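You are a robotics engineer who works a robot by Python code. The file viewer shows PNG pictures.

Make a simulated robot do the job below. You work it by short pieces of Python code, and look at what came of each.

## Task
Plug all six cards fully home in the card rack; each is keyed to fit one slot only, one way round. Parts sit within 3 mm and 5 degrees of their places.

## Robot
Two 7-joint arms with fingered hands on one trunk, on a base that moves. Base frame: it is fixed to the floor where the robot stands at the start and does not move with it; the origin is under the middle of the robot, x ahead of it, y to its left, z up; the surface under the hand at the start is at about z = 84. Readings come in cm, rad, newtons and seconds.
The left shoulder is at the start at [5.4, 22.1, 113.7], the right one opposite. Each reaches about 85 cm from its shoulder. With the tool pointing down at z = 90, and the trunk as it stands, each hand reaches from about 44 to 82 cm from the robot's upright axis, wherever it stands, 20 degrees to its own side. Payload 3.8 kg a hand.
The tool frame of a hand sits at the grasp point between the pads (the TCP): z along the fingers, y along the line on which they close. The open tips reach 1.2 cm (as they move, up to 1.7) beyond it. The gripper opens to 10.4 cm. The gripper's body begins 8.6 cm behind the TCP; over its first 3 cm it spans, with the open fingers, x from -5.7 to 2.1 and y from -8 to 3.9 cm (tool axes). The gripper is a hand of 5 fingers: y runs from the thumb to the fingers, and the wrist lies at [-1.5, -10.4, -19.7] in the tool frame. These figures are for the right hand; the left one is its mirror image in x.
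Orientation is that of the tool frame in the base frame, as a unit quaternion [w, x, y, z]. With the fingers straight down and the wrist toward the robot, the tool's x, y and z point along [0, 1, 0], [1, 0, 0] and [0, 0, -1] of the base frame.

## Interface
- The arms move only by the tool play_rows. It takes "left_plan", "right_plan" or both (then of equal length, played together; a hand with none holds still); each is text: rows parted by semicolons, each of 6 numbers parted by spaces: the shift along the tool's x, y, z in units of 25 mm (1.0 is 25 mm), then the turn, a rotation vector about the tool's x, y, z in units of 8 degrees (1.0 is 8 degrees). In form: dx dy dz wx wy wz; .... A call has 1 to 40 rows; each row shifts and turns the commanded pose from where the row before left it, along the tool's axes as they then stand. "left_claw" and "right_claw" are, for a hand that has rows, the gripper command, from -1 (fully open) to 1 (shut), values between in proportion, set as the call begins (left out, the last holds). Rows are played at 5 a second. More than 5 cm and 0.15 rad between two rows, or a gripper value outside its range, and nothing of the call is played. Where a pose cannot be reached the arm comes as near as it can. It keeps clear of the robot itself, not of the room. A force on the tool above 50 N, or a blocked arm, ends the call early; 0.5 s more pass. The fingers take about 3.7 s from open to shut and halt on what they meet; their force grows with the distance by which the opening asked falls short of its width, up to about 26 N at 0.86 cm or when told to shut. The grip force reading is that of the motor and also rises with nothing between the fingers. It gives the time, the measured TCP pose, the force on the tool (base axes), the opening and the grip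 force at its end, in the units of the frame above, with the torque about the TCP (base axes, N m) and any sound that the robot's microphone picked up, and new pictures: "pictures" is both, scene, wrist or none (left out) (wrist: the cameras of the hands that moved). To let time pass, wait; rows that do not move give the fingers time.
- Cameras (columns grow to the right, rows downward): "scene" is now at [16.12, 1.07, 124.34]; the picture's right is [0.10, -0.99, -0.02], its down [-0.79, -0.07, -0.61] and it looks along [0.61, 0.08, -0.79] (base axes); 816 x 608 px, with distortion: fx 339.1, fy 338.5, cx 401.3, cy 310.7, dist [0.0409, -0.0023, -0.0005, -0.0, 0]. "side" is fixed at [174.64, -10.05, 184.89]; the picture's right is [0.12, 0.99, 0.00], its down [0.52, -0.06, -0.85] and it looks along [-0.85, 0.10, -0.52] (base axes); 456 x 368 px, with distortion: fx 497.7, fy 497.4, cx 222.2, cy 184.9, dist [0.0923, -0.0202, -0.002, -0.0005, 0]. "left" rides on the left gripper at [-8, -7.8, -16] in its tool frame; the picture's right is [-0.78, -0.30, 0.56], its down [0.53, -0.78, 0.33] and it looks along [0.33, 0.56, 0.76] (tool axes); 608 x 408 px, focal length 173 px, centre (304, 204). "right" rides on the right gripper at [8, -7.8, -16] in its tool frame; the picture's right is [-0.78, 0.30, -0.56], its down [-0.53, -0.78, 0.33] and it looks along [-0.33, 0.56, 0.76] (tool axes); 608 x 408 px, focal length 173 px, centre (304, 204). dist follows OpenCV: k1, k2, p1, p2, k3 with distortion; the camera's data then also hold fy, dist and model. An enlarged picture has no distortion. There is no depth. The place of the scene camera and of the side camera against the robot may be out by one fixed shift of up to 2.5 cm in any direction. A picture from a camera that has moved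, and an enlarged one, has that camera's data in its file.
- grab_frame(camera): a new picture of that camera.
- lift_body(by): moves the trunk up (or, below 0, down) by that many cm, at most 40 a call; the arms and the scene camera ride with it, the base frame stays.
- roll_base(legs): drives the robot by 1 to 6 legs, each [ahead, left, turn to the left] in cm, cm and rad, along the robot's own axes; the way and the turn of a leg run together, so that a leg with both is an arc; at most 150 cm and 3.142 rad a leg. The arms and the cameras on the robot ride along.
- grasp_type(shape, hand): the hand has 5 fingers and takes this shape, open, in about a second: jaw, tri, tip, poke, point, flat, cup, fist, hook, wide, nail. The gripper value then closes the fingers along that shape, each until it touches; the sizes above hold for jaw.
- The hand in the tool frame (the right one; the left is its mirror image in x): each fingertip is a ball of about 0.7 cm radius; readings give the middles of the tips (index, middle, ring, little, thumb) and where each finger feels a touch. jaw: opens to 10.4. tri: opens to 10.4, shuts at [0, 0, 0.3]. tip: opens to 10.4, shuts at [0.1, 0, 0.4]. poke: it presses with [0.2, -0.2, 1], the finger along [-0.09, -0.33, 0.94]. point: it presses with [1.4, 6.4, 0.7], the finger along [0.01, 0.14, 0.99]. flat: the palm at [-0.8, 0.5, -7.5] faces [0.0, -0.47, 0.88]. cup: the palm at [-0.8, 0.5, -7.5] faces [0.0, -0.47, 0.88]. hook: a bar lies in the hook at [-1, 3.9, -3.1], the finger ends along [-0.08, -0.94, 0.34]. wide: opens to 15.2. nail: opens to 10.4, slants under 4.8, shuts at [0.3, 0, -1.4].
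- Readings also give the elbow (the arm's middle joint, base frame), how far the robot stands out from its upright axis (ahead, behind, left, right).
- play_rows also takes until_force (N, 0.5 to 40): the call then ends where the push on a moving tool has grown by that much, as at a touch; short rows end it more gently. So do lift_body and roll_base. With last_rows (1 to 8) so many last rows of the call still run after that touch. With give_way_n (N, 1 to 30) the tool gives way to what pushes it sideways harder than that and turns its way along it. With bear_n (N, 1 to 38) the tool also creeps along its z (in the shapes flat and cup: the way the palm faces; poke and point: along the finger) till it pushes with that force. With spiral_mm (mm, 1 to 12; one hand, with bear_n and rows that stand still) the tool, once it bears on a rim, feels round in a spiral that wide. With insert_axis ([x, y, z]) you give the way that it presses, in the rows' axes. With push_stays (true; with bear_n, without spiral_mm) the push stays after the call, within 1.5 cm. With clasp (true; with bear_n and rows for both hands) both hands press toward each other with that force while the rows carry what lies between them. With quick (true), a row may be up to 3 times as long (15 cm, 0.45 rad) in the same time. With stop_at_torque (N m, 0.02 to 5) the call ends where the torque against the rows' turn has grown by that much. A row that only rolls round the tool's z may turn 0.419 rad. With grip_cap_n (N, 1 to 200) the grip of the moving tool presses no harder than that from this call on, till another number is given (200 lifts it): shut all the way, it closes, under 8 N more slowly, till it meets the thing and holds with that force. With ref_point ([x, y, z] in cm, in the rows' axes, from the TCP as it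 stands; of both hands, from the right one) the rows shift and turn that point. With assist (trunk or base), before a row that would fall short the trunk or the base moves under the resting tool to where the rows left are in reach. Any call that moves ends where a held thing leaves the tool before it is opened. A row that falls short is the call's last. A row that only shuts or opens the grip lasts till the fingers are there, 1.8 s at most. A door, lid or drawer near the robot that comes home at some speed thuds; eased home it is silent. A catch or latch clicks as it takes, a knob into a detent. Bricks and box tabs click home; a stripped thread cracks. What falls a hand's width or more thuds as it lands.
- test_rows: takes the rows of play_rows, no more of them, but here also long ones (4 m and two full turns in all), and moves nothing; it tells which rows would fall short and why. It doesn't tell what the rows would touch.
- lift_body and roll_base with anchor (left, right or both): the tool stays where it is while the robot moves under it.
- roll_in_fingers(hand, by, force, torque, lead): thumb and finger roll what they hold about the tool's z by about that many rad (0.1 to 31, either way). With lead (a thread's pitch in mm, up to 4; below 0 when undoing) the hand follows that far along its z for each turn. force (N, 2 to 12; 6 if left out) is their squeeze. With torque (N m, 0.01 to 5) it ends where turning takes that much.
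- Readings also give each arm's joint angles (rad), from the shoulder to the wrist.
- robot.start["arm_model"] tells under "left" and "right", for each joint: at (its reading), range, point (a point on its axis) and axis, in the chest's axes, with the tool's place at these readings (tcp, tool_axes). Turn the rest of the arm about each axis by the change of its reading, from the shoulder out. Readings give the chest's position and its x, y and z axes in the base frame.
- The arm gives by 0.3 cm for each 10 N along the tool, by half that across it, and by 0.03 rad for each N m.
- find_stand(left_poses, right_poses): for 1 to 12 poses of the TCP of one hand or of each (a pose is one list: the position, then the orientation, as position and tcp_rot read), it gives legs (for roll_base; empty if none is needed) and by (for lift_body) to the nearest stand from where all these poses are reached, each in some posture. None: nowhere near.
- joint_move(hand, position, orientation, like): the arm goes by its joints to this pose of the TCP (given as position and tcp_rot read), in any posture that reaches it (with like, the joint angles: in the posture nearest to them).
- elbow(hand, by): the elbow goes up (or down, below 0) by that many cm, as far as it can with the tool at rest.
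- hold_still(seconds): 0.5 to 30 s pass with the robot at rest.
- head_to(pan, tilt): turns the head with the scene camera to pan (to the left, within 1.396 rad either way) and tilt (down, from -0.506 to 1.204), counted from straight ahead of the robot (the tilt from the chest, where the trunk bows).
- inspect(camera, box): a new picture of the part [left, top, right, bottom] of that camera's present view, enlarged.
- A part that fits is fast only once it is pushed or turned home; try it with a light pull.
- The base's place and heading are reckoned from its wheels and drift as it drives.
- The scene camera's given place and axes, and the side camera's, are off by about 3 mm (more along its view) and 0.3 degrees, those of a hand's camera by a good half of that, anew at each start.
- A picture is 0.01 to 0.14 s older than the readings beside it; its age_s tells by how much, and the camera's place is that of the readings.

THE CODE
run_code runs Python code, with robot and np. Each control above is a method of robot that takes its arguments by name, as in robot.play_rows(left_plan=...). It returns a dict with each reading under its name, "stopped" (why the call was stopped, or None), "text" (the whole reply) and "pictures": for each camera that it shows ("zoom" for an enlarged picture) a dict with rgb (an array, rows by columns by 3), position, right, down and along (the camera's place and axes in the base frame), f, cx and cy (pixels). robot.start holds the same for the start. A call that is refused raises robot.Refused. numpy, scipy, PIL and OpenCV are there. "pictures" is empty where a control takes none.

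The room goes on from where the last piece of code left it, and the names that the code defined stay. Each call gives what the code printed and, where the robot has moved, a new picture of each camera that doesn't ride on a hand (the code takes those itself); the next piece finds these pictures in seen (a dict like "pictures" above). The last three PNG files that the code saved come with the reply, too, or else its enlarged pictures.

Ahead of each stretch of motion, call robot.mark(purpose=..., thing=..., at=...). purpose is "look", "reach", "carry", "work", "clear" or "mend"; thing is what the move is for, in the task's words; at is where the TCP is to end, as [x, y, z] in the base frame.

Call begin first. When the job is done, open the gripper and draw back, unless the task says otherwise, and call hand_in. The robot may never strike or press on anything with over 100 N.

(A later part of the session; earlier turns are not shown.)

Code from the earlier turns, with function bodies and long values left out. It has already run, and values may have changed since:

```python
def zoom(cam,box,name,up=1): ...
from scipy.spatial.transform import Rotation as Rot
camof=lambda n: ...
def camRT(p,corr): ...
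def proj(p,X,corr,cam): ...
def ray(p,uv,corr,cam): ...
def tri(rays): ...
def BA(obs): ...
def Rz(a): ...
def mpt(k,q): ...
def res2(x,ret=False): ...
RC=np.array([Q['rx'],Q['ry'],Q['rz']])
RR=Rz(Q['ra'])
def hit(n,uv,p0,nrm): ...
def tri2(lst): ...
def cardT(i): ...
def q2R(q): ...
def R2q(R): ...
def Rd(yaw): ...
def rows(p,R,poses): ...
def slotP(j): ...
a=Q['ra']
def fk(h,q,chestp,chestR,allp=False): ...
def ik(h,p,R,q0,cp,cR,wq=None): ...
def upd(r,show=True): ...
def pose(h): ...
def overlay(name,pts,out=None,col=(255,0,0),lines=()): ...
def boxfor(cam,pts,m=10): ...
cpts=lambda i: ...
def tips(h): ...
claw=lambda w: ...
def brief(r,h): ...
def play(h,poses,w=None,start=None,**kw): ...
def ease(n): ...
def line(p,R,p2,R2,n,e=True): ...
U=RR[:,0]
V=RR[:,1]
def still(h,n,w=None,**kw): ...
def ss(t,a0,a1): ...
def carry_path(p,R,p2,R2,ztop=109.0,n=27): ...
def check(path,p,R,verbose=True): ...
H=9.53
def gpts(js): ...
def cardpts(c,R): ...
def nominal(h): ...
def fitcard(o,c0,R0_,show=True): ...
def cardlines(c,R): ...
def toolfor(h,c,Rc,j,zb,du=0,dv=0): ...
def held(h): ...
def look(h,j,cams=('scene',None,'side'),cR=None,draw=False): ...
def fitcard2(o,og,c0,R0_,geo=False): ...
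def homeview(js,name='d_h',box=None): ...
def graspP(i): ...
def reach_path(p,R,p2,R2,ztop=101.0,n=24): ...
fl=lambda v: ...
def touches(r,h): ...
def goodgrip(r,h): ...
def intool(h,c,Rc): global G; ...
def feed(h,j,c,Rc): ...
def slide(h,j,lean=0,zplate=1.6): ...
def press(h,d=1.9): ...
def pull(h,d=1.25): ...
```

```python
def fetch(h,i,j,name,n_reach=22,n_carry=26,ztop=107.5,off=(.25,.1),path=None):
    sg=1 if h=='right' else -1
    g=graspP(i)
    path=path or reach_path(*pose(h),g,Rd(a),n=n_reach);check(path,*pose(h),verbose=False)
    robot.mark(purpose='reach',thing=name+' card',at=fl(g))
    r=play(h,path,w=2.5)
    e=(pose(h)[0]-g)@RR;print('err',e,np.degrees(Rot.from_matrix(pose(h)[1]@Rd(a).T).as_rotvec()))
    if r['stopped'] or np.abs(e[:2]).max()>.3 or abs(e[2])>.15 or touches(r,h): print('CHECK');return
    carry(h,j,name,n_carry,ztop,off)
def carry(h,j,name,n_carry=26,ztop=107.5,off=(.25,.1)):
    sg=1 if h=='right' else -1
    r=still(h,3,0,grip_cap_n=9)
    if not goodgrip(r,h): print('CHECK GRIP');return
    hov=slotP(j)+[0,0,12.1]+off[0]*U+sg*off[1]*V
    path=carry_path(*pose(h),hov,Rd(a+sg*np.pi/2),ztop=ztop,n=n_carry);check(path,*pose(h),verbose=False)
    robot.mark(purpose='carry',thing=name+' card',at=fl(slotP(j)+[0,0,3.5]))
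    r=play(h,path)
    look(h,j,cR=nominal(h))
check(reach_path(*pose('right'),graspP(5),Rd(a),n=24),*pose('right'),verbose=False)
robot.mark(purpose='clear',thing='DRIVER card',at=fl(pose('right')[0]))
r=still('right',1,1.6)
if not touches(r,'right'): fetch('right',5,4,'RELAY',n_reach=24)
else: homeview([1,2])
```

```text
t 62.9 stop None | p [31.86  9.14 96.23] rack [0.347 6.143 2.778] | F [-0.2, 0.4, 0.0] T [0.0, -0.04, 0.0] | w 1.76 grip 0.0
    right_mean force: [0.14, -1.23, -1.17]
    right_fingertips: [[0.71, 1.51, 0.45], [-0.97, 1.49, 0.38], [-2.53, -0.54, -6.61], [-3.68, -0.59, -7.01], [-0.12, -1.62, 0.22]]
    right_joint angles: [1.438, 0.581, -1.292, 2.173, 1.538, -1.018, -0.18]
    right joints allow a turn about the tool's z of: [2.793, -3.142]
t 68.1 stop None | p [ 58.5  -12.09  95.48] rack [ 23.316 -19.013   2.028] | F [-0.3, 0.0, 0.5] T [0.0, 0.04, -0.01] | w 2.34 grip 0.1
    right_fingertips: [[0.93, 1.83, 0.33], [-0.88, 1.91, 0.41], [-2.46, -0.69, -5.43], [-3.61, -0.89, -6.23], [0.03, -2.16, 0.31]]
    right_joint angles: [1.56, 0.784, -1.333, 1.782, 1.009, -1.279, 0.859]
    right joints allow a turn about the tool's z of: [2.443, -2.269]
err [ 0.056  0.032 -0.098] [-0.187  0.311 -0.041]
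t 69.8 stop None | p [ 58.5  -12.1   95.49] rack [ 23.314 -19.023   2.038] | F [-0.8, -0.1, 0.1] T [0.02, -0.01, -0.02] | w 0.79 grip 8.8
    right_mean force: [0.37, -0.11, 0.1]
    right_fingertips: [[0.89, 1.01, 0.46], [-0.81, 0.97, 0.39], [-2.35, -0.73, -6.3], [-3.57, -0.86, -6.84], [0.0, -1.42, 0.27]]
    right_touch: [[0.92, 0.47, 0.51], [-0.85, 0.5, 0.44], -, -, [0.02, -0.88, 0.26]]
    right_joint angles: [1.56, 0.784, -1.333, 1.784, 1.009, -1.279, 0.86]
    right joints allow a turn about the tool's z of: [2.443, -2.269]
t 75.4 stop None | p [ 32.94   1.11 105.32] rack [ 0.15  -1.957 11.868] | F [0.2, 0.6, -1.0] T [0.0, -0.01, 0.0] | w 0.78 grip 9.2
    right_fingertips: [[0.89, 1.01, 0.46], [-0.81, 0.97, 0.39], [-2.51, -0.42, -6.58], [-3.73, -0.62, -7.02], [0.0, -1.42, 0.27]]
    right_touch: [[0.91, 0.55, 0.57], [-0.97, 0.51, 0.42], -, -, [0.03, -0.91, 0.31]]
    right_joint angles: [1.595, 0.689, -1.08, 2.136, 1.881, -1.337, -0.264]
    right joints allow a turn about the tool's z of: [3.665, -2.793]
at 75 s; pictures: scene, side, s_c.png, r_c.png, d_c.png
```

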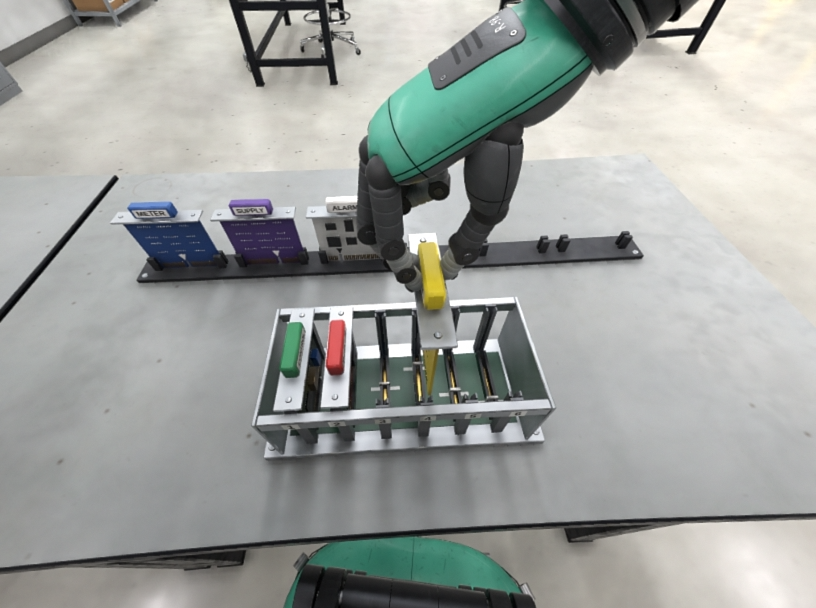

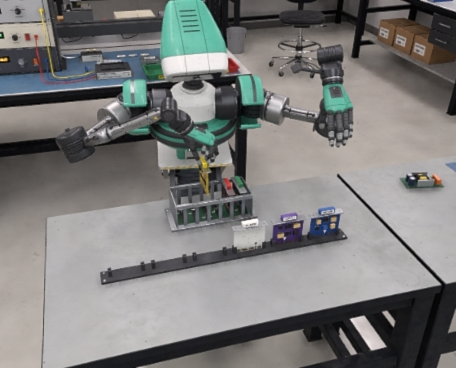

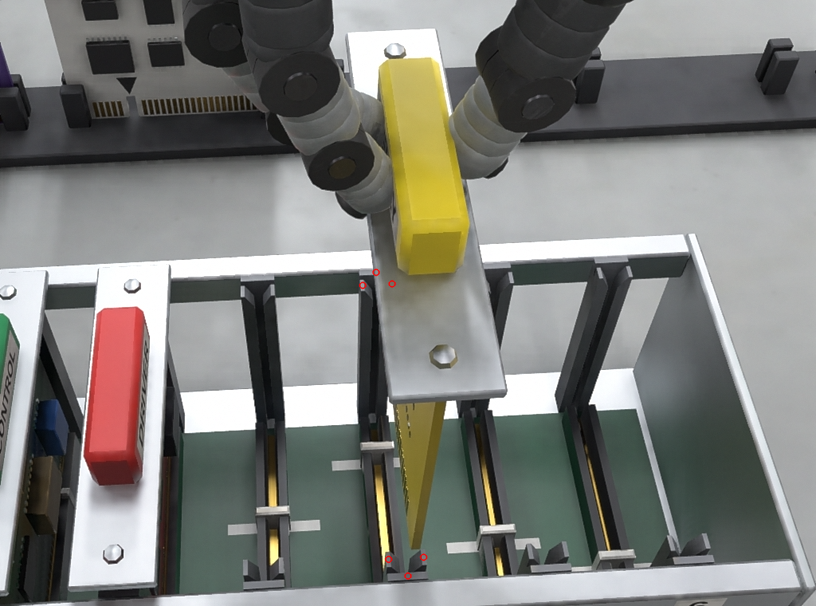

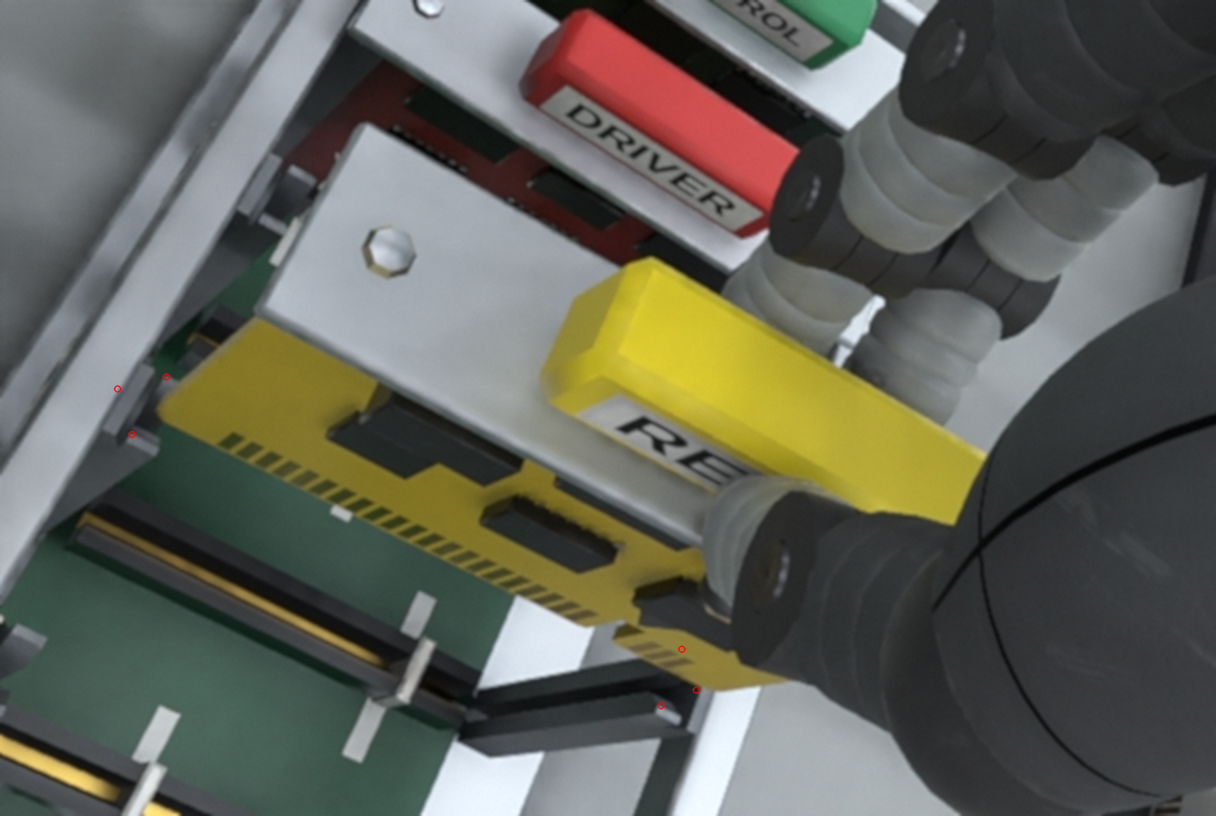

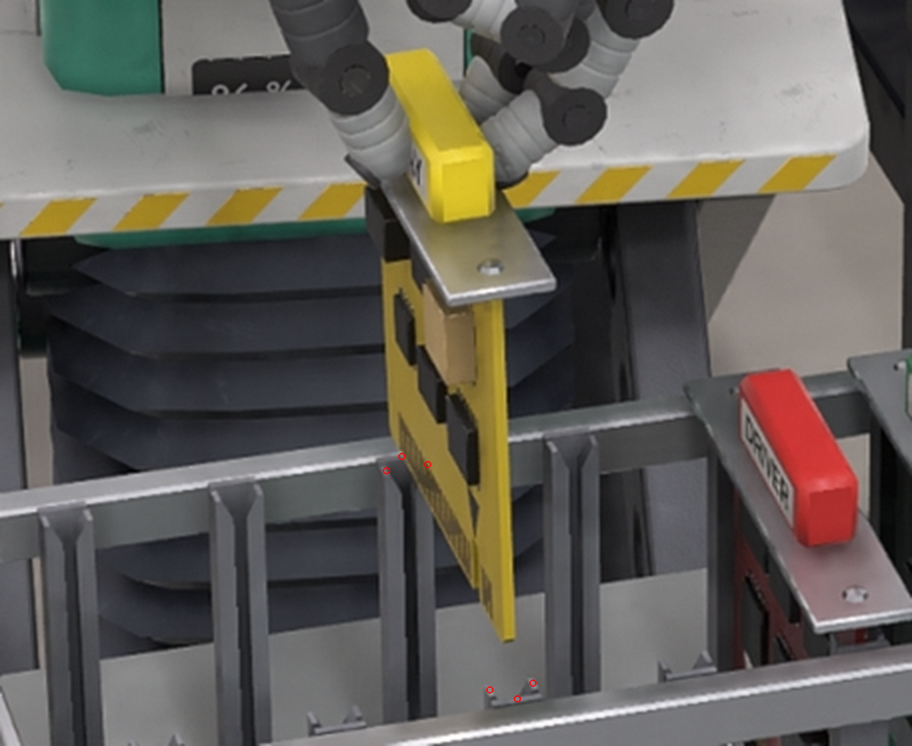

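```python
o={'r_c':{'sN':(389,251),'pNL':(362,123),'pNR':(257,313),'uNR':(159,414),'uFR':(721,690)},
   's_c':{'sN':(443,356),'sF':(395,50),'pNL':(391,396),'pNR':(506,392),'pFL':(347,33),'pFR':(437,29),'uNL':(411,550),'uNR':(420,550)},
   'd_c':{'sF':(490,266),'pFL':(555,282),'pFR':(446,297),'uFR':(503,641),'uFL':(514,639)}}
og={'r_c':{'gF4R':(667,713),'gN4R':(141,442),'gN4B':(129,399),'gN3B':(260,186)},'s_c':{'gN4B':(407,576),'gN3B':(264,583),'gF3B':(258,279),'gN5B':(549,568),'gF6B':(610,260)},'d_c':{'gF4B':(513,701),'gF3B':(689,676),'gF5B':(338,728)}}
c,Rc=fitcard2(o,og,*nominal('right'));intool('right',c,Rc)
def sane(c,Rc,j):
    b=(c+Rc@[0,0,-H]-slotP(j))@RR
    return np.abs(b[:2]).max()<.8 and .2<b[2]<1.3 and Rot.from_matrix(RR.T@Rc).magnitude()<.09
if sane(c,Rc,4): r=feed('right',4,c,Rc)
```

```text
rms 1.39 [(('r_c', 'pNR'), array([ 2.3, -4.7])), (('r_c', 'gN3B'), array([-0.9, -2.6])), (('s_c', 'uNR'), array([-0.6, -3. ])), (('d_c', 'pFL'), array([-3.5, -1.2]))] geo [0. 0.]
r_c [-0.06  -0.157 -0.078] [ 0.032 -0.134 -0.002]
s_c [-0.002  0.006  0.024] [ 0.019 -0.008 -0.06 ]
d_c [-0.023  0.033  0.034] [ 0.006  0.005 -0.002]
plate [-0.246 -2.24  10.393] rot deg [ 0.743 -1.368  0.991]
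bottom N [-5.018 -2.2    0.747] F [ 4.978 -2.029  0.986]
in tool [ 0.398 -0.294  1.473] [ 0.285 -1.328  0.87 ]
t 77.6 stop None | p [ 33.13   1.35 102.79] rack [ 0.376 -1.75   9.338] | F [0.2, 0.6, -0.8] T [0.02, 0.0, 0.02] | w 0.78 grip 8.4
    right_fingertips: [[0.89, 1.01, 0.46], [-0.81, 0.97, 0.39], [-2.51, -0.42, -6.58], [-3.73, -0.62, -7.02], [0.0, -1.42, 0.27]]
    right_touch: [[0.88, 0.47, 0.49], [-0.88, 0.44, 0.44], -, -, [0.01, -0.93, 0.36]]
    right_joint angles: [1.557, 0.686, -1.124, 2.142, 1.826, -1.316, -0.257]
    right joints allow a turn about the tool's z of: [3.665, -2.793]
at 78 s; pictures: scene, side, s_c.png, r_c.png, d_c.png
```

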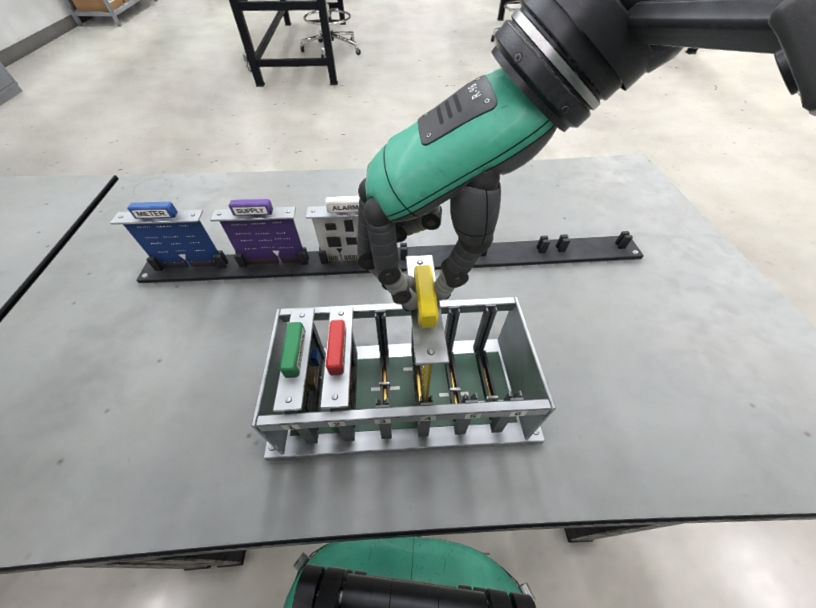

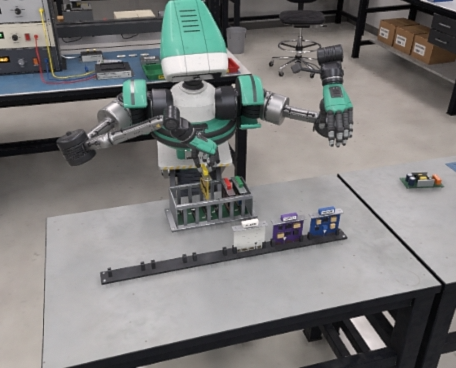

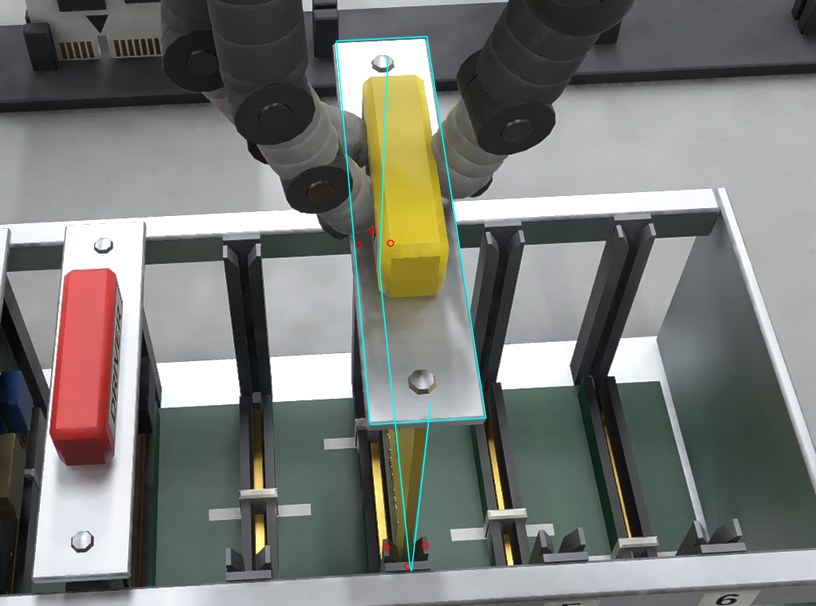

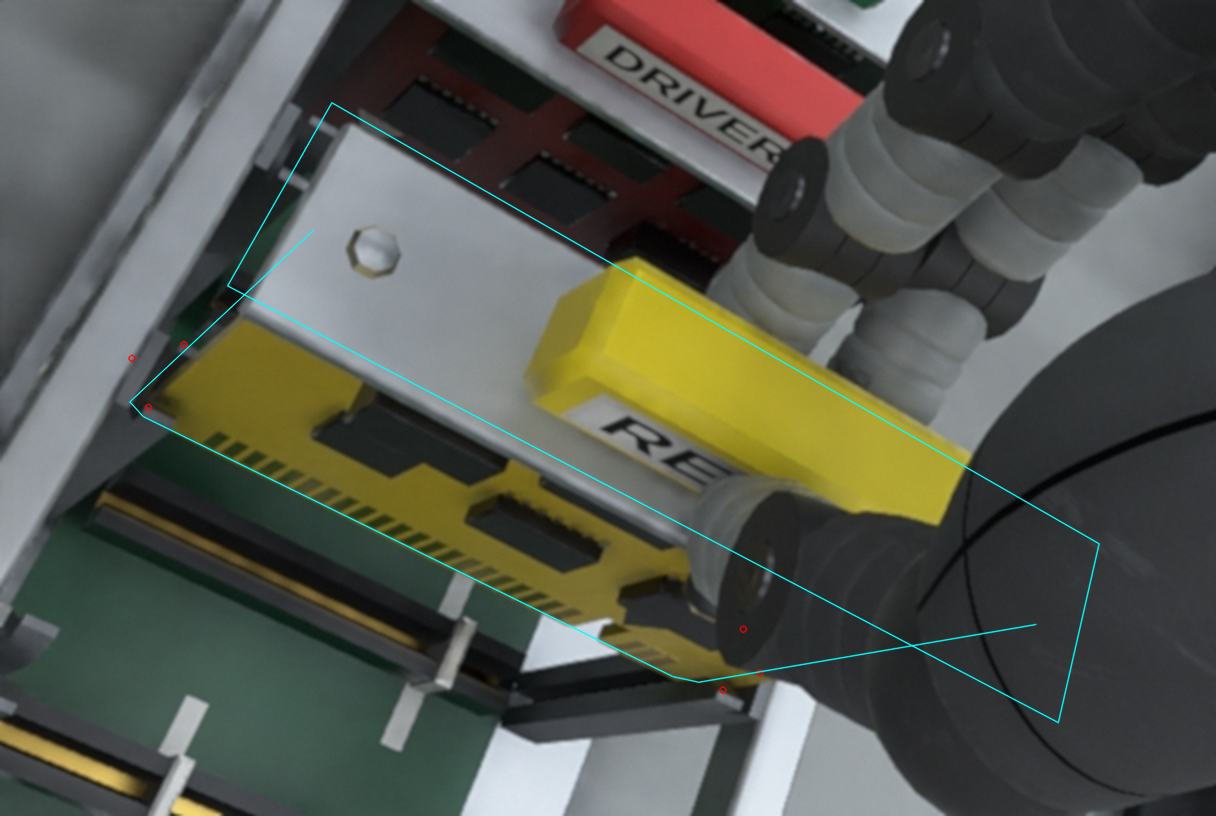

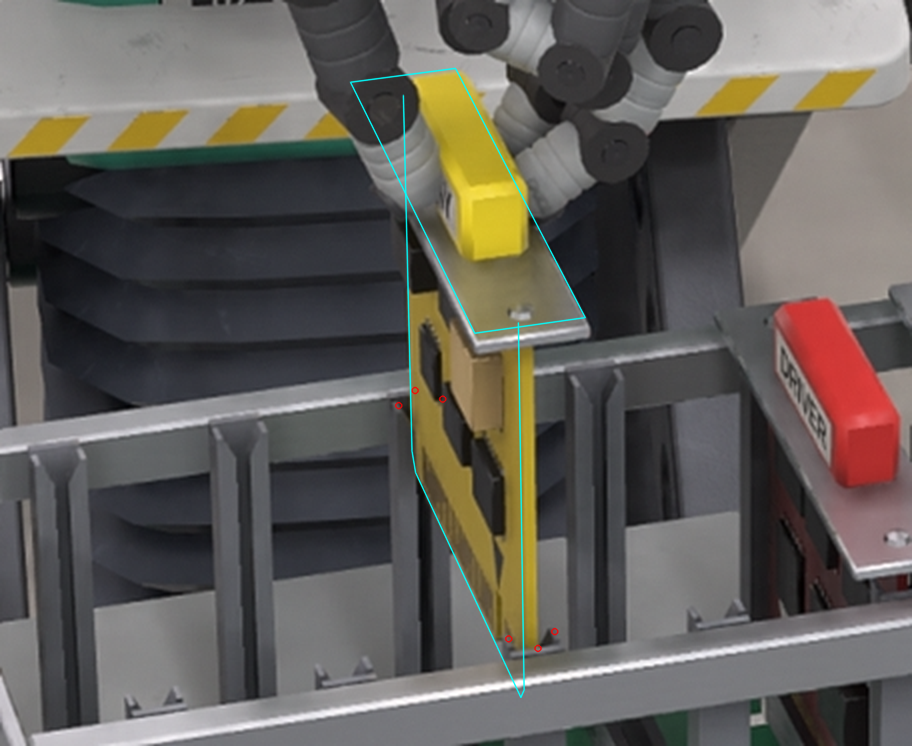

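```python
def seat(h,j,name,lean=0,zplate=1.7,d=1.9):
    robot.mark(purpose='work',thing=name+' card',at=fl(slotP(j)+[0,0,2.6]))
    r=slide(h,j,lean,zplate)
    z=(pose(h)[0]-RC)[2]
    if z>3.95: print('CHECK SLIDE');look(h,j);return
    r=press(h,d+(.25 if r['stopped'] else 0))
    if 'snap' not in r['text'] or r['stopped']: print('CHECK PRESS');look(h,j);return
    r=pull(h,min(1.5,.3+max(0,r[h+'_contact_force'][2])*.046))
    homeview([j-1,j]);look(h,j,cams=(None,),cR=(slotP(j)+[0,0,.83],RR))
seat('right',4,'RELAY',zplate=1.85)
```

```text
t 80.7 stop None | p [33.11  1.32 97.02] rack [ 0.351 -1.776  3.568] | F [0.4, 0.6, 5.5] T [-0.01, -0.01, -0.01] | w 1.0 grip 9.3
    right_fingertips: [[0.79, 0.98, 0.38], [-0.91, 0.98, 0.36], [-2.51, -0.42, -6.58], [-3.73, -0.62, -7.02], [0.02, -1.41, 0.18]]
    right_touch: [[0.87, 0.53, 0.43], [-0.92, 0.48, 0.43], -, -, [-0.04, -0.92, 0.24]]
    right_joint angles: [1.443, 0.719, -1.197, 2.18, 1.702, -1.237, -0.3]
    right joints allow a turn about the tool's z of: [3.491, -2.967]
t 83.3 stop None | p [33.1   1.42 95.85] rack [ 0.357 -1.676  2.398] | F [0.9, -1.8, 19.9] T [0.03, 0.11, 0.05] | w 0.72 grip 25.6
    right_fingertips: [[0.64, 0.88, 0.42], [-0.78, 0.89, 0.3], [-2.51, -0.42, -6.58], [-3.68, -0.58, -7.09], [-0.07, -1.31, 0.18]]
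    right_touch: [[0.72, 0.54, 0.63], [-0.8, 0.51, 0.2], -, -, [-0.06, -0.99, 0.2]]
    right_joint angles: [1.431, 0.733, -1.227, 2.187, 1.681, -1.203, -0.314]
    right joints allow a turn about the tool's z of: [3.491, -2.967]
    heard: snap
t 84.3 stop None | p [32.97  1.38 95.87] rack [ 0.222 -1.695  2.418] | F [1.2, 1.9, -5.7] T [0.03, 0.02, -0.02] | w 0.69 grip 25.6
    right_fingertips: [[0.64, 0.92, 0.43], [-0.86, 1.05, 0.3], [-2.51, -0.42, -6.58], [-3.68, -0.58, -7.09], [-0.07, -1.31, 0.18]]
    right_touch: [[0.62, 0.54, 0.4], [-0.84, 0.51, 0.31], -, -, [-0.11, -0.96, 0.19]]
    right_joint angles: [1.436, 0.73, -1.223, 2.187, 1.688, -1.215, -0.309]
    right joints allow a turn about the tool's z of: [3.491, -2.967]
at 84 s; pictures: scene, side, d_h.png, r_c.png
```

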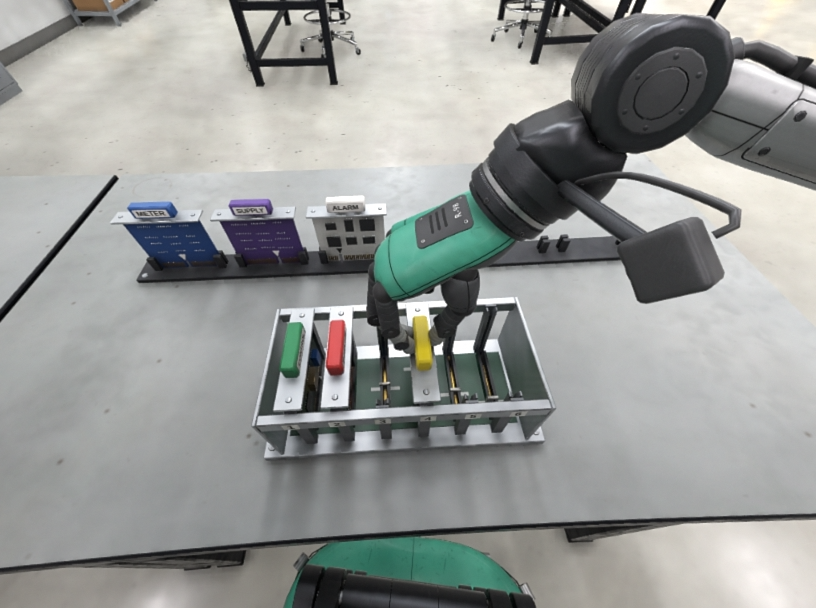

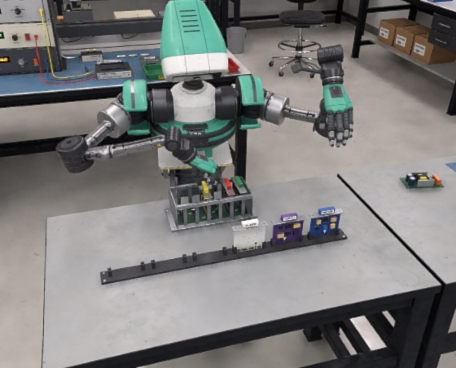

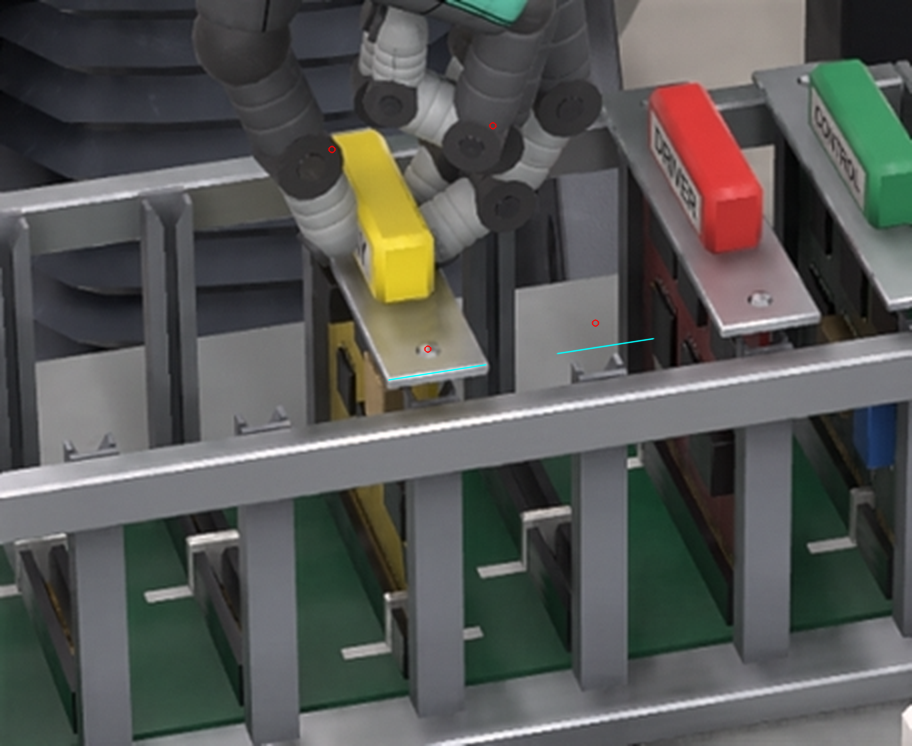

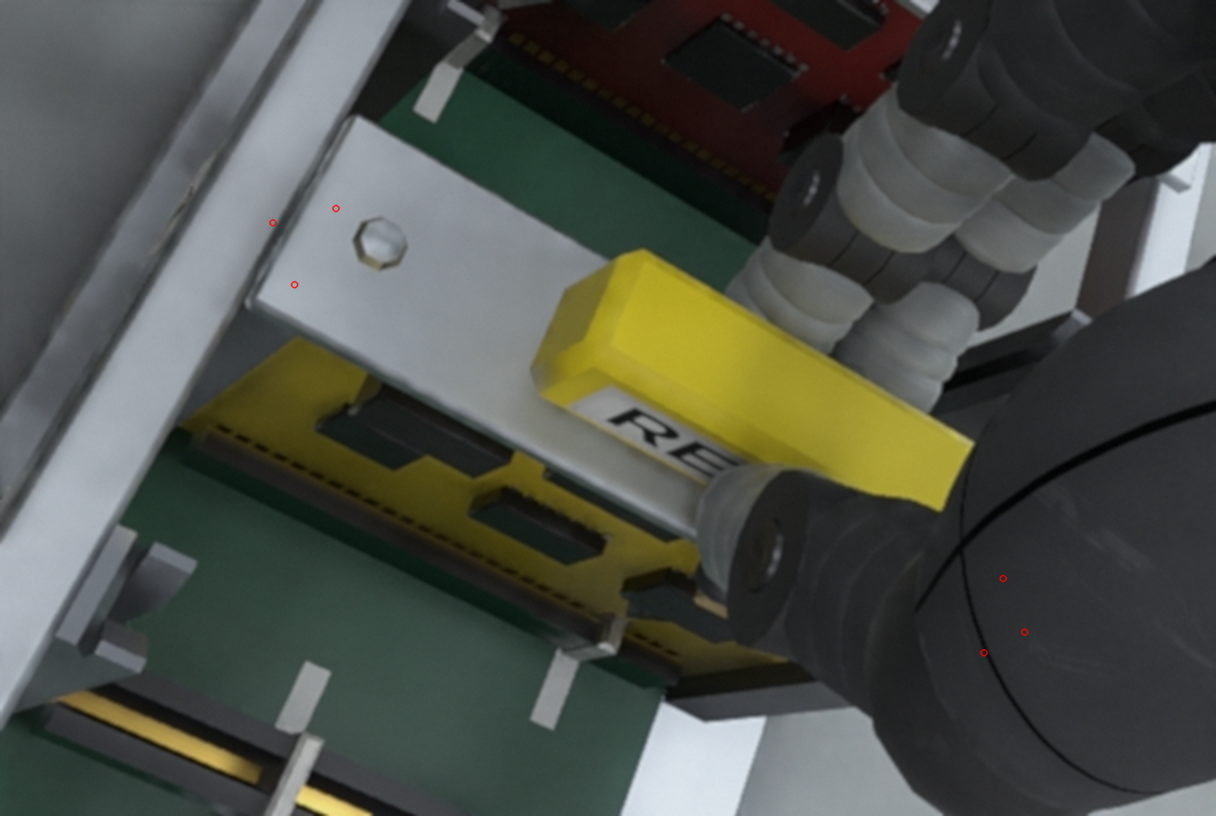

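```python
robot.mark(purpose='clear',thing='RELAY card',at=fl(pose('right')[0]))
r=still('right',1,1.8)
if not touches(r,'right'): fetch('right',3,6,'ALARM',n_reach=24,ztop=108.5,off=(.3,.2))
```

```text
t 86.5 stop None | p [32.92  1.39 95.86] rack [ 0.175 -1.677  2.408] | F [0.2, -0.1, 0.0] T [0.01, 0.0, 0.03] | w 1.77 grip 0.2
    right_mean force: [0.77, 0.23, -0.45]
    right_fingertips: [[0.68, 1.56, 0.42], [-0.81, 1.61, 0.39], [-2.49, -0.74, -5.99], [-3.72, -0.8, -6.47], [0.04, -1.66, 0.32]]
    right_joint angles: [1.435, 0.73, -1.223, 2.189, 1.684, -1.213, -0.307]
    right joints allow a turn about the tool's z of: [3.491, -2.967]
t 91.7 stop None | p [54.58 12.84 95.69] rack [23.366  6.223  2.238] | F [0.6, 0.4, -0.5] T [0.02, 0.01, -0.03] | w 2.38 grip 0.1
    right_fingertips: [[0.85, 1.9, 0.32], [-0.93, 2.03, 0.37], [-2.57, -0.66, -5.54], [-3.59, -0.82, -6.23], [-0.06, -2.0, 0.23]]
    right_joint angles: [1.689, 0.086, -1.489, 1.44, 0.932, -1.407, 1.216]
    right joints allow a turn about the tool's z of: [1.047, -1.92]
err [ 0.106 -0.118  0.112] [0.136 0.336 0.283]
t 93.5 stop None | p [54.58 12.84 95.72] rack [23.366  6.223  2.268] | F [-0.4, 0.4, -0.5] T [-0.01, -0.02, -0.06] | w 0.51 grip 8.9
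    right_mean force: [-0.4, -0.27, 0.15]
    right_fingertips: [[1.01, 1.01, 0.48], [-0.91, 0.99, 0.37], [-2.49, -0.74, -6.43], [-3.76, -0.63, -6.94], [0.03, -1.36, 0.46]]
    right_touch: [[1.08, 0.53, 0.54], [-0.95, 0.47, 0.33], -, -, [-0.03, -0.91, 0.4]]
    right_joint angles: [1.691, 0.086, -1.487, 1.44, 0.932, -1.408, 1.218]
    right joints allow a turn about the tool's z of: [1.047, -1.92]
t 99.0 stop None | p [ 34.23  -6.52 105.7 ] rack [ 0.224 -9.695 12.248] | F [0.4, 0.5, -0.6] T [-0.01, -0.01, -0.03] | w 0.52 grip 9.0
    right_fingertips: [[0.99, 0.98, 0.51], [-0.88, 1.05, 0.41], [-2.48, -0.53, -6.49], [-3.63, -0.49, -7.02], [0.03, -1.36, 0.46]]
    right_touch: [[0.93, 0.52, 0.49], [-0.8, 0.58, 0.43], -, -, [0.04, -0.8, 0.4]]
    right_joint angles: [1.44, 0.878, -0.892, 2.161, 1.967, -1.468, -0.424]
    right joints allow a turn about the tool's z of: [3.84, -2.618]
at 99 s; pictures: scene, side, s_c.png, r_c.png, d_c.png
```

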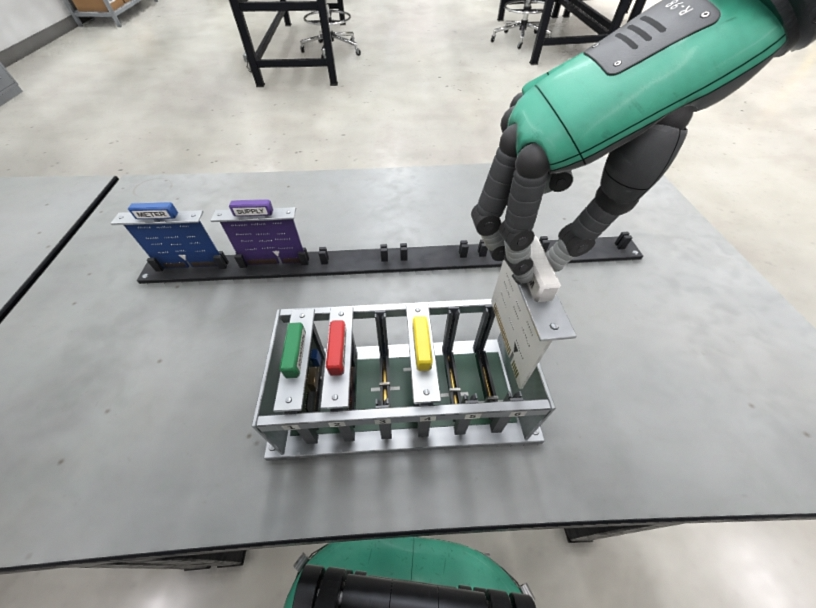

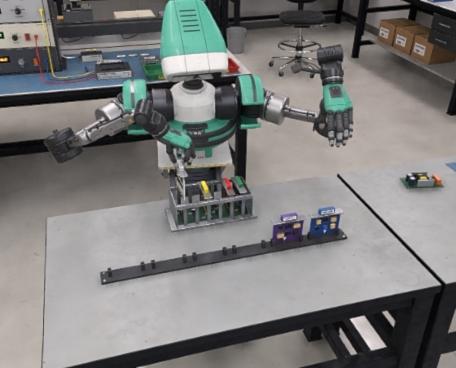

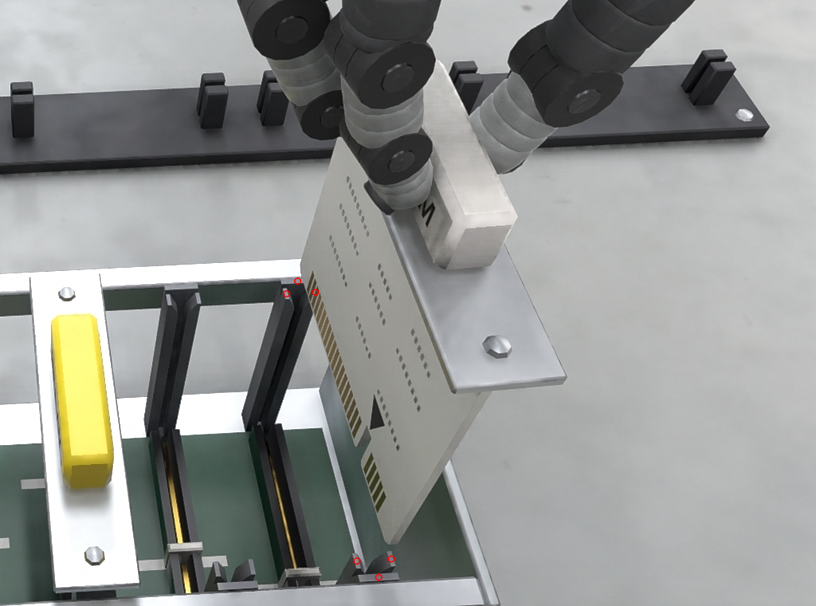

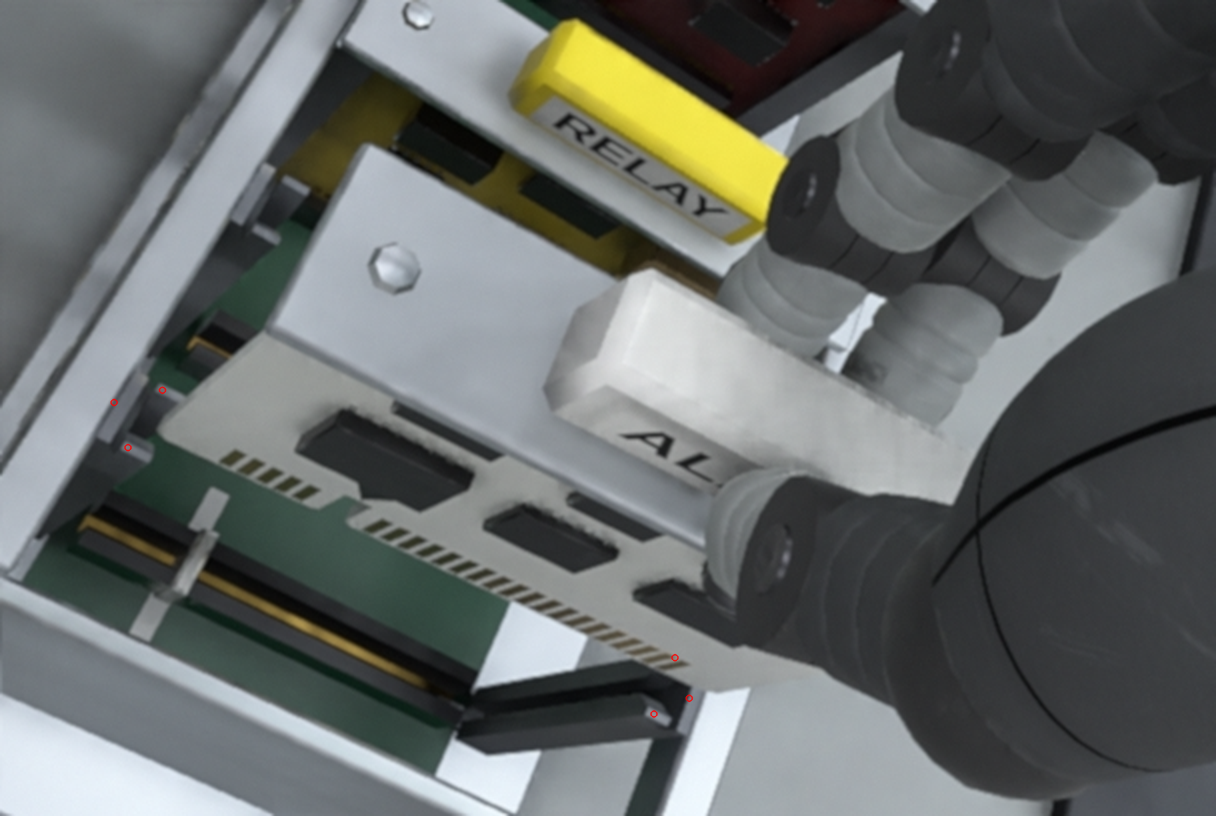

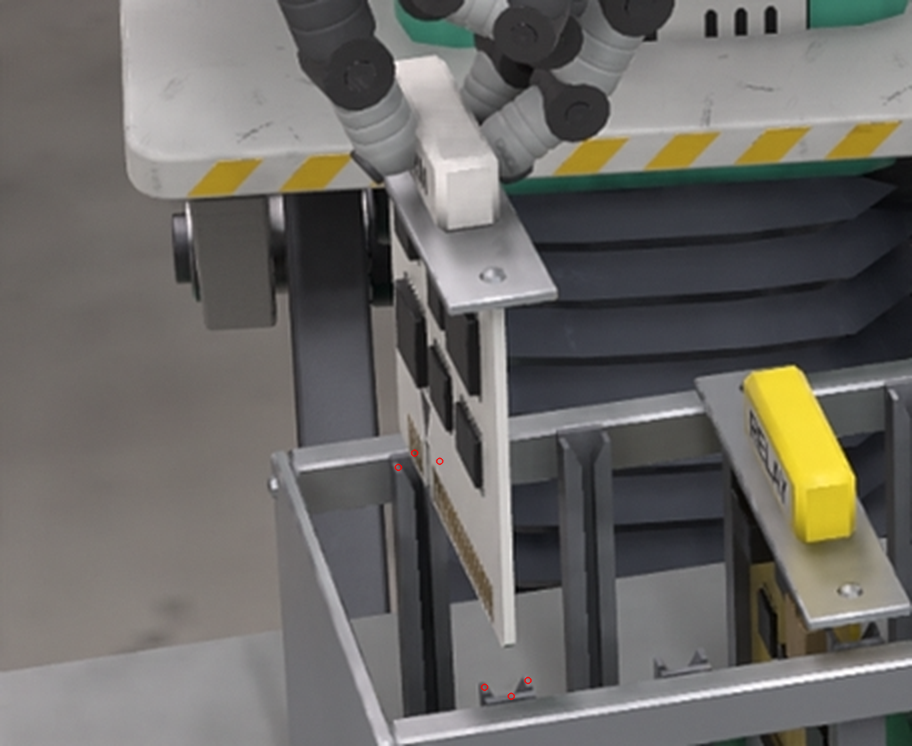

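```python
o={'r_c':{'sN':(395,267),'pNL':(367,143),'pNR':(267,328),'uNR':(159,433),'uFR':(714,693)},
   's_c':{'sN':(497,345),'pNL':(455,389),'pNR':(566,378),'uNL':(388,544),'uNR':(397,542),'uFL':(301,258)},
   'd_c':{'sF':(492,274),'pFL':(556,291),'pFR':(448,306),'uFR':(503,646),'uFL':(514,644)}}
og={'r_c':{'gF6R':(658,714),'gN6R':(134,449),'gN6B':(122,405),'gN6L':(170,394),'gN5B':(254,194)},'s_c':{'gN6B':(378,577),'gN5B':(237,585),'gF5B':(181,287),'gF6L':(286,294)},'d_c':{'gF6B':(507,700),'gF5B':(685,673)}}
c,Rc=fitcard2(o,og,*nominal('right'));intool('right',c,Rc)
if sane(c,Rc,6): r=feed('right',6,c,Rc)
```

```text
rms 1.41 [(('r_c', 'pNR'), array([ 2.8, -3.2])), (('r_c', 'uFR'), array([ 3.2, -0. ])), (('s_c', 'uFL'), array([-0.8,  5. ])), (('d_c', 'gF6B'), array([ 2.8, -1.3]))] geo [0. 0.]
r_c [-0.047 -0.147 -0.148] [-0.08  -0.038 -0.098]
s_c [ 0.019 -0.035  0.021] [-0.015 -0.035 -0.019]
d_c [-0.039  0.018  0.028] [ 0.007  0.002 -0.001]
plate [  0.019 -10.039  10.358] rot deg [-0.918 -0.881  1.988]
bottom N [ -4.828 -10.364   0.755] F [  5.165 -10.015   0.906]
in tool [ 0.193 -0.35   1.891] [-1.064 -1.213  2.089]
t 101.0 stop None | p [ 34.52  -6.59 102.99] rack [ 0.499 -9.81   9.538] | F [0.4, 0.1, -1.4] T [0.03, 0.0, 0.01] | w 0.52 grip 9.3
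    right_fingertips: [[0.99, 0.98, 0.51], [-0.88, 1.05, 0.41], [-2.48, -0.53, -6.49], [-3.63, -0.49, -7.02], [0.03, -1.36, 0.46]]
    right_touch: [[0.93, 0.52, 0.49], [-0.9, 0.55, 0.36], -, -, [0.0, -0.84, 0.33]]
    right_joint angles: [1.374, 0.913, -0.909, 2.19, 1.916, -1.412, -0.431]
    right joints allow a turn about the tool's z of: [1.047, -2.793]
at 101 s; pictures: scene, side, s_c.png, r_c.png, d_c.png
```

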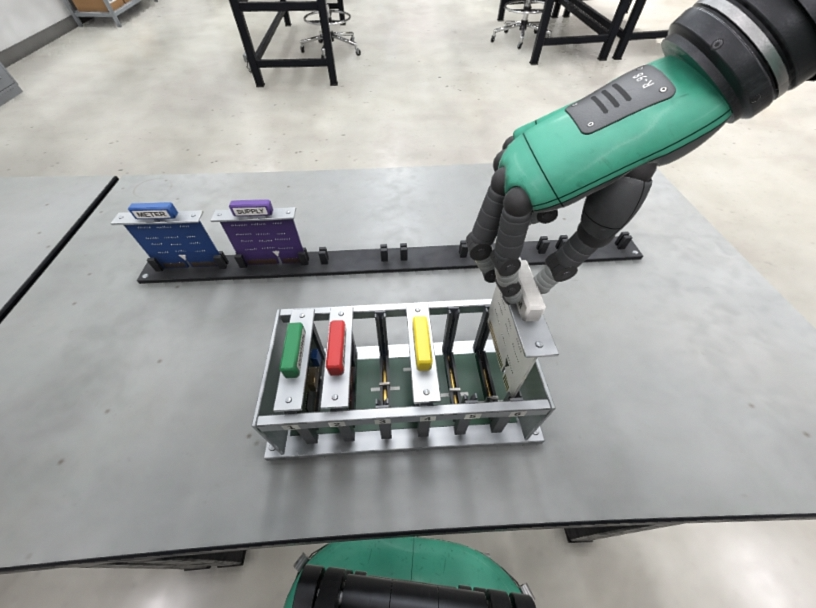

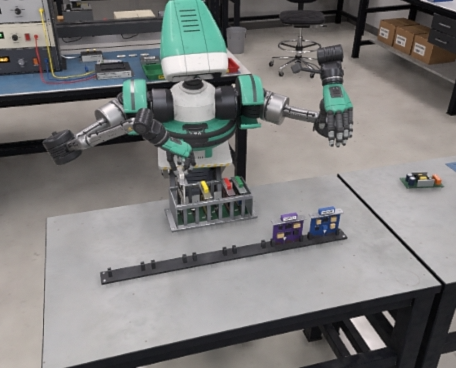

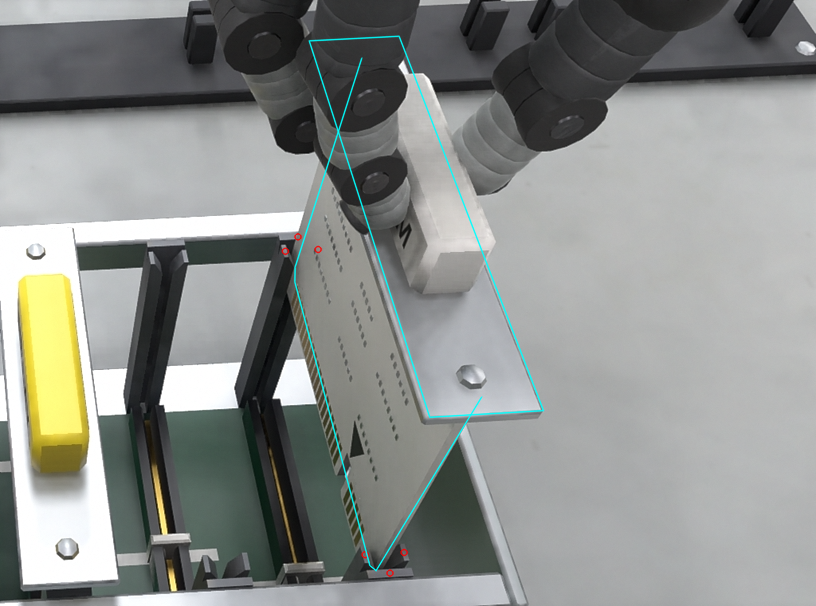

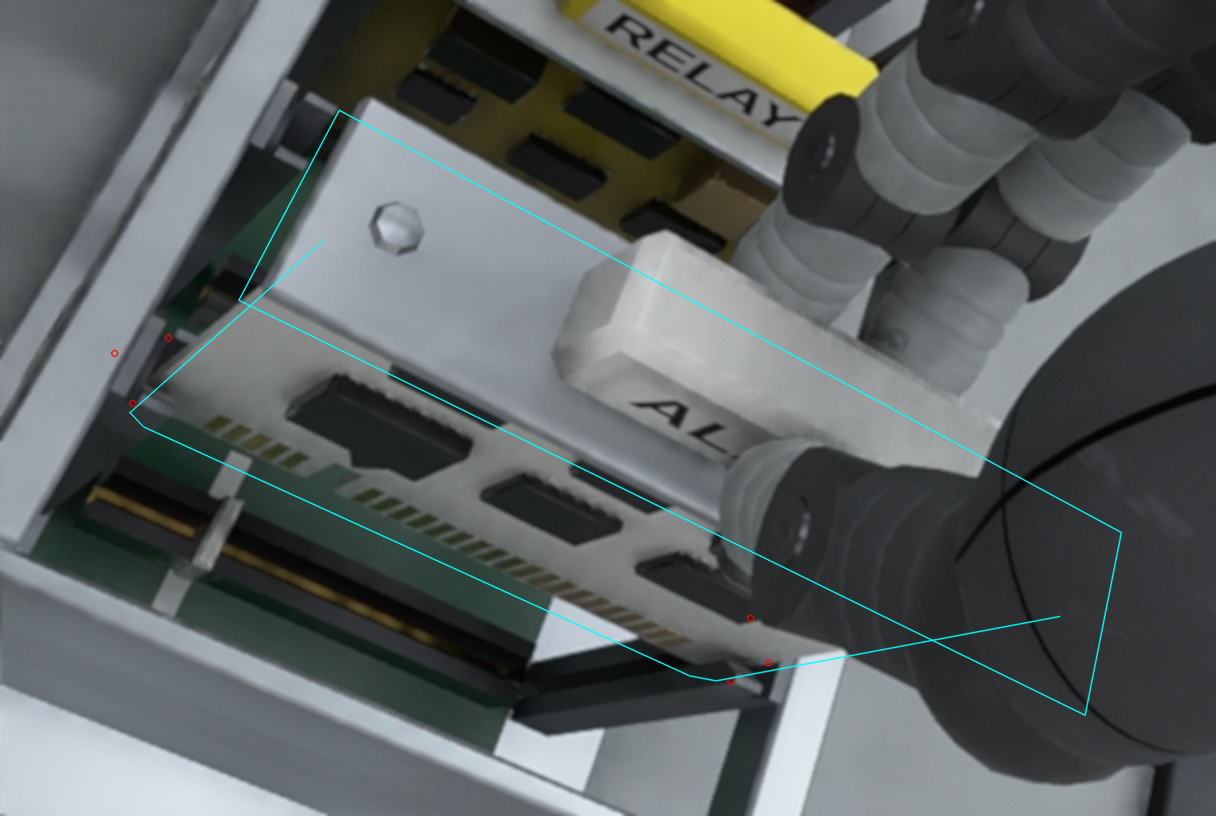

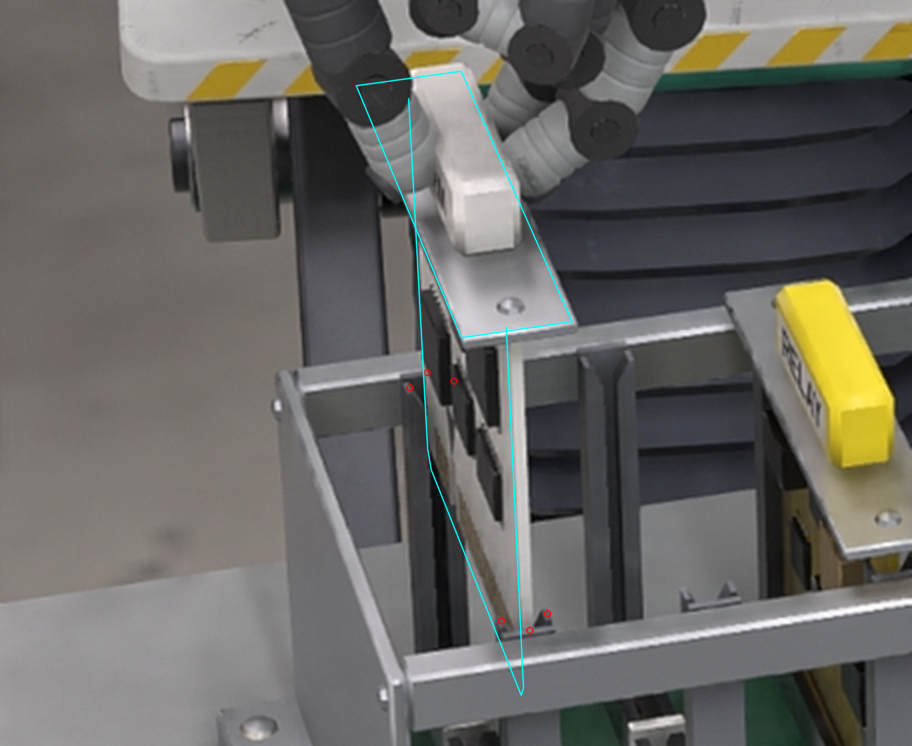

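```python
seat('right',6,'ALARM',zplate=1.7)
```

```text
t 104.0 stop None | p [34.38 -6.71 97.39] rack [ 0.342 -9.906  3.938] | F [-1.8, -0.1, 6.0] T [0.03, 0.02, 0.0] | w 0.58 grip 9.3
    right_fingertips: [[0.87, 0.94, 0.43], [-0.88, 1.05, 0.41], [-2.48, -0.53, -6.49], [-3.63, -0.49, -7.02], [-0.19, -1.49, 0.42]]
    right_touch: [[0.89, 0.53, 0.26], [-0.93, 0.57, 0.42], -, -, [0.02, -0.8, 0.39]]
    right_joint angles: [1.269, 0.97, -0.986, 2.232, 1.822, -1.307, -0.506]
    right joints allow a turn about the tool's z of: [0.698, -2.793]
t 106.6 stop None | p [33.99 -6.71 96.1 ] rack [-0.043 -9.845  2.648] | F [-6.2, -0.8, 21.4] T [-0.1, -0.04, 0.17] | w 0.68 grip 25.6
    right_fingertips: [[0.44, 0.88, 0.43], [-1.49, 0.97, 0.32], [-2.59, -0.44, -6.41], [-3.63, -0.49, -7.02], [-0.4, -1.2, 0.35]]
    right_touch: [[0.4, 0.53, 0.39], [-1.48, 0.58, 0.31], -, -, [-0.39, -0.75, 0.29]]
    right_joint angles: [1.236, 0.981, -0.998, 2.243, 1.798, -1.285, -0.529]
    right joints allow a turn about the tool's z of: [0.698, -2.967]
    heard: snap
t 107.4 stop None | p [33.95 -6.75 96.2 ] rack [-0.089 -9.878  2.748] | F [-7.5, 0.0, -1.4] T [-0.02, 0.09, 0.18] | w 0.64 grip 25.9
    right_fingertips: [[0.4, 1.0, 0.4], [-1.49, 0.97, 0.32], [-2.59, -0.44, -6.41], [-3.63, -0.49, -7.02], [-0.34, -1.29, 0.3]]
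    right_touch: [[0.44, 0.56, 0.38], [-1.55, 0.6, 0.24], -, -, [-0.27, -0.86, 0.34]]
    right_joint angles: [1.243, 0.974, -0.995, 2.238, 1.808, -1.299, -0.524]
    right joints allow a turn about the tool's z of: [0.698, -2.793]
at 107 s; pictures: scene, side, d_h.png, r_c.png
```

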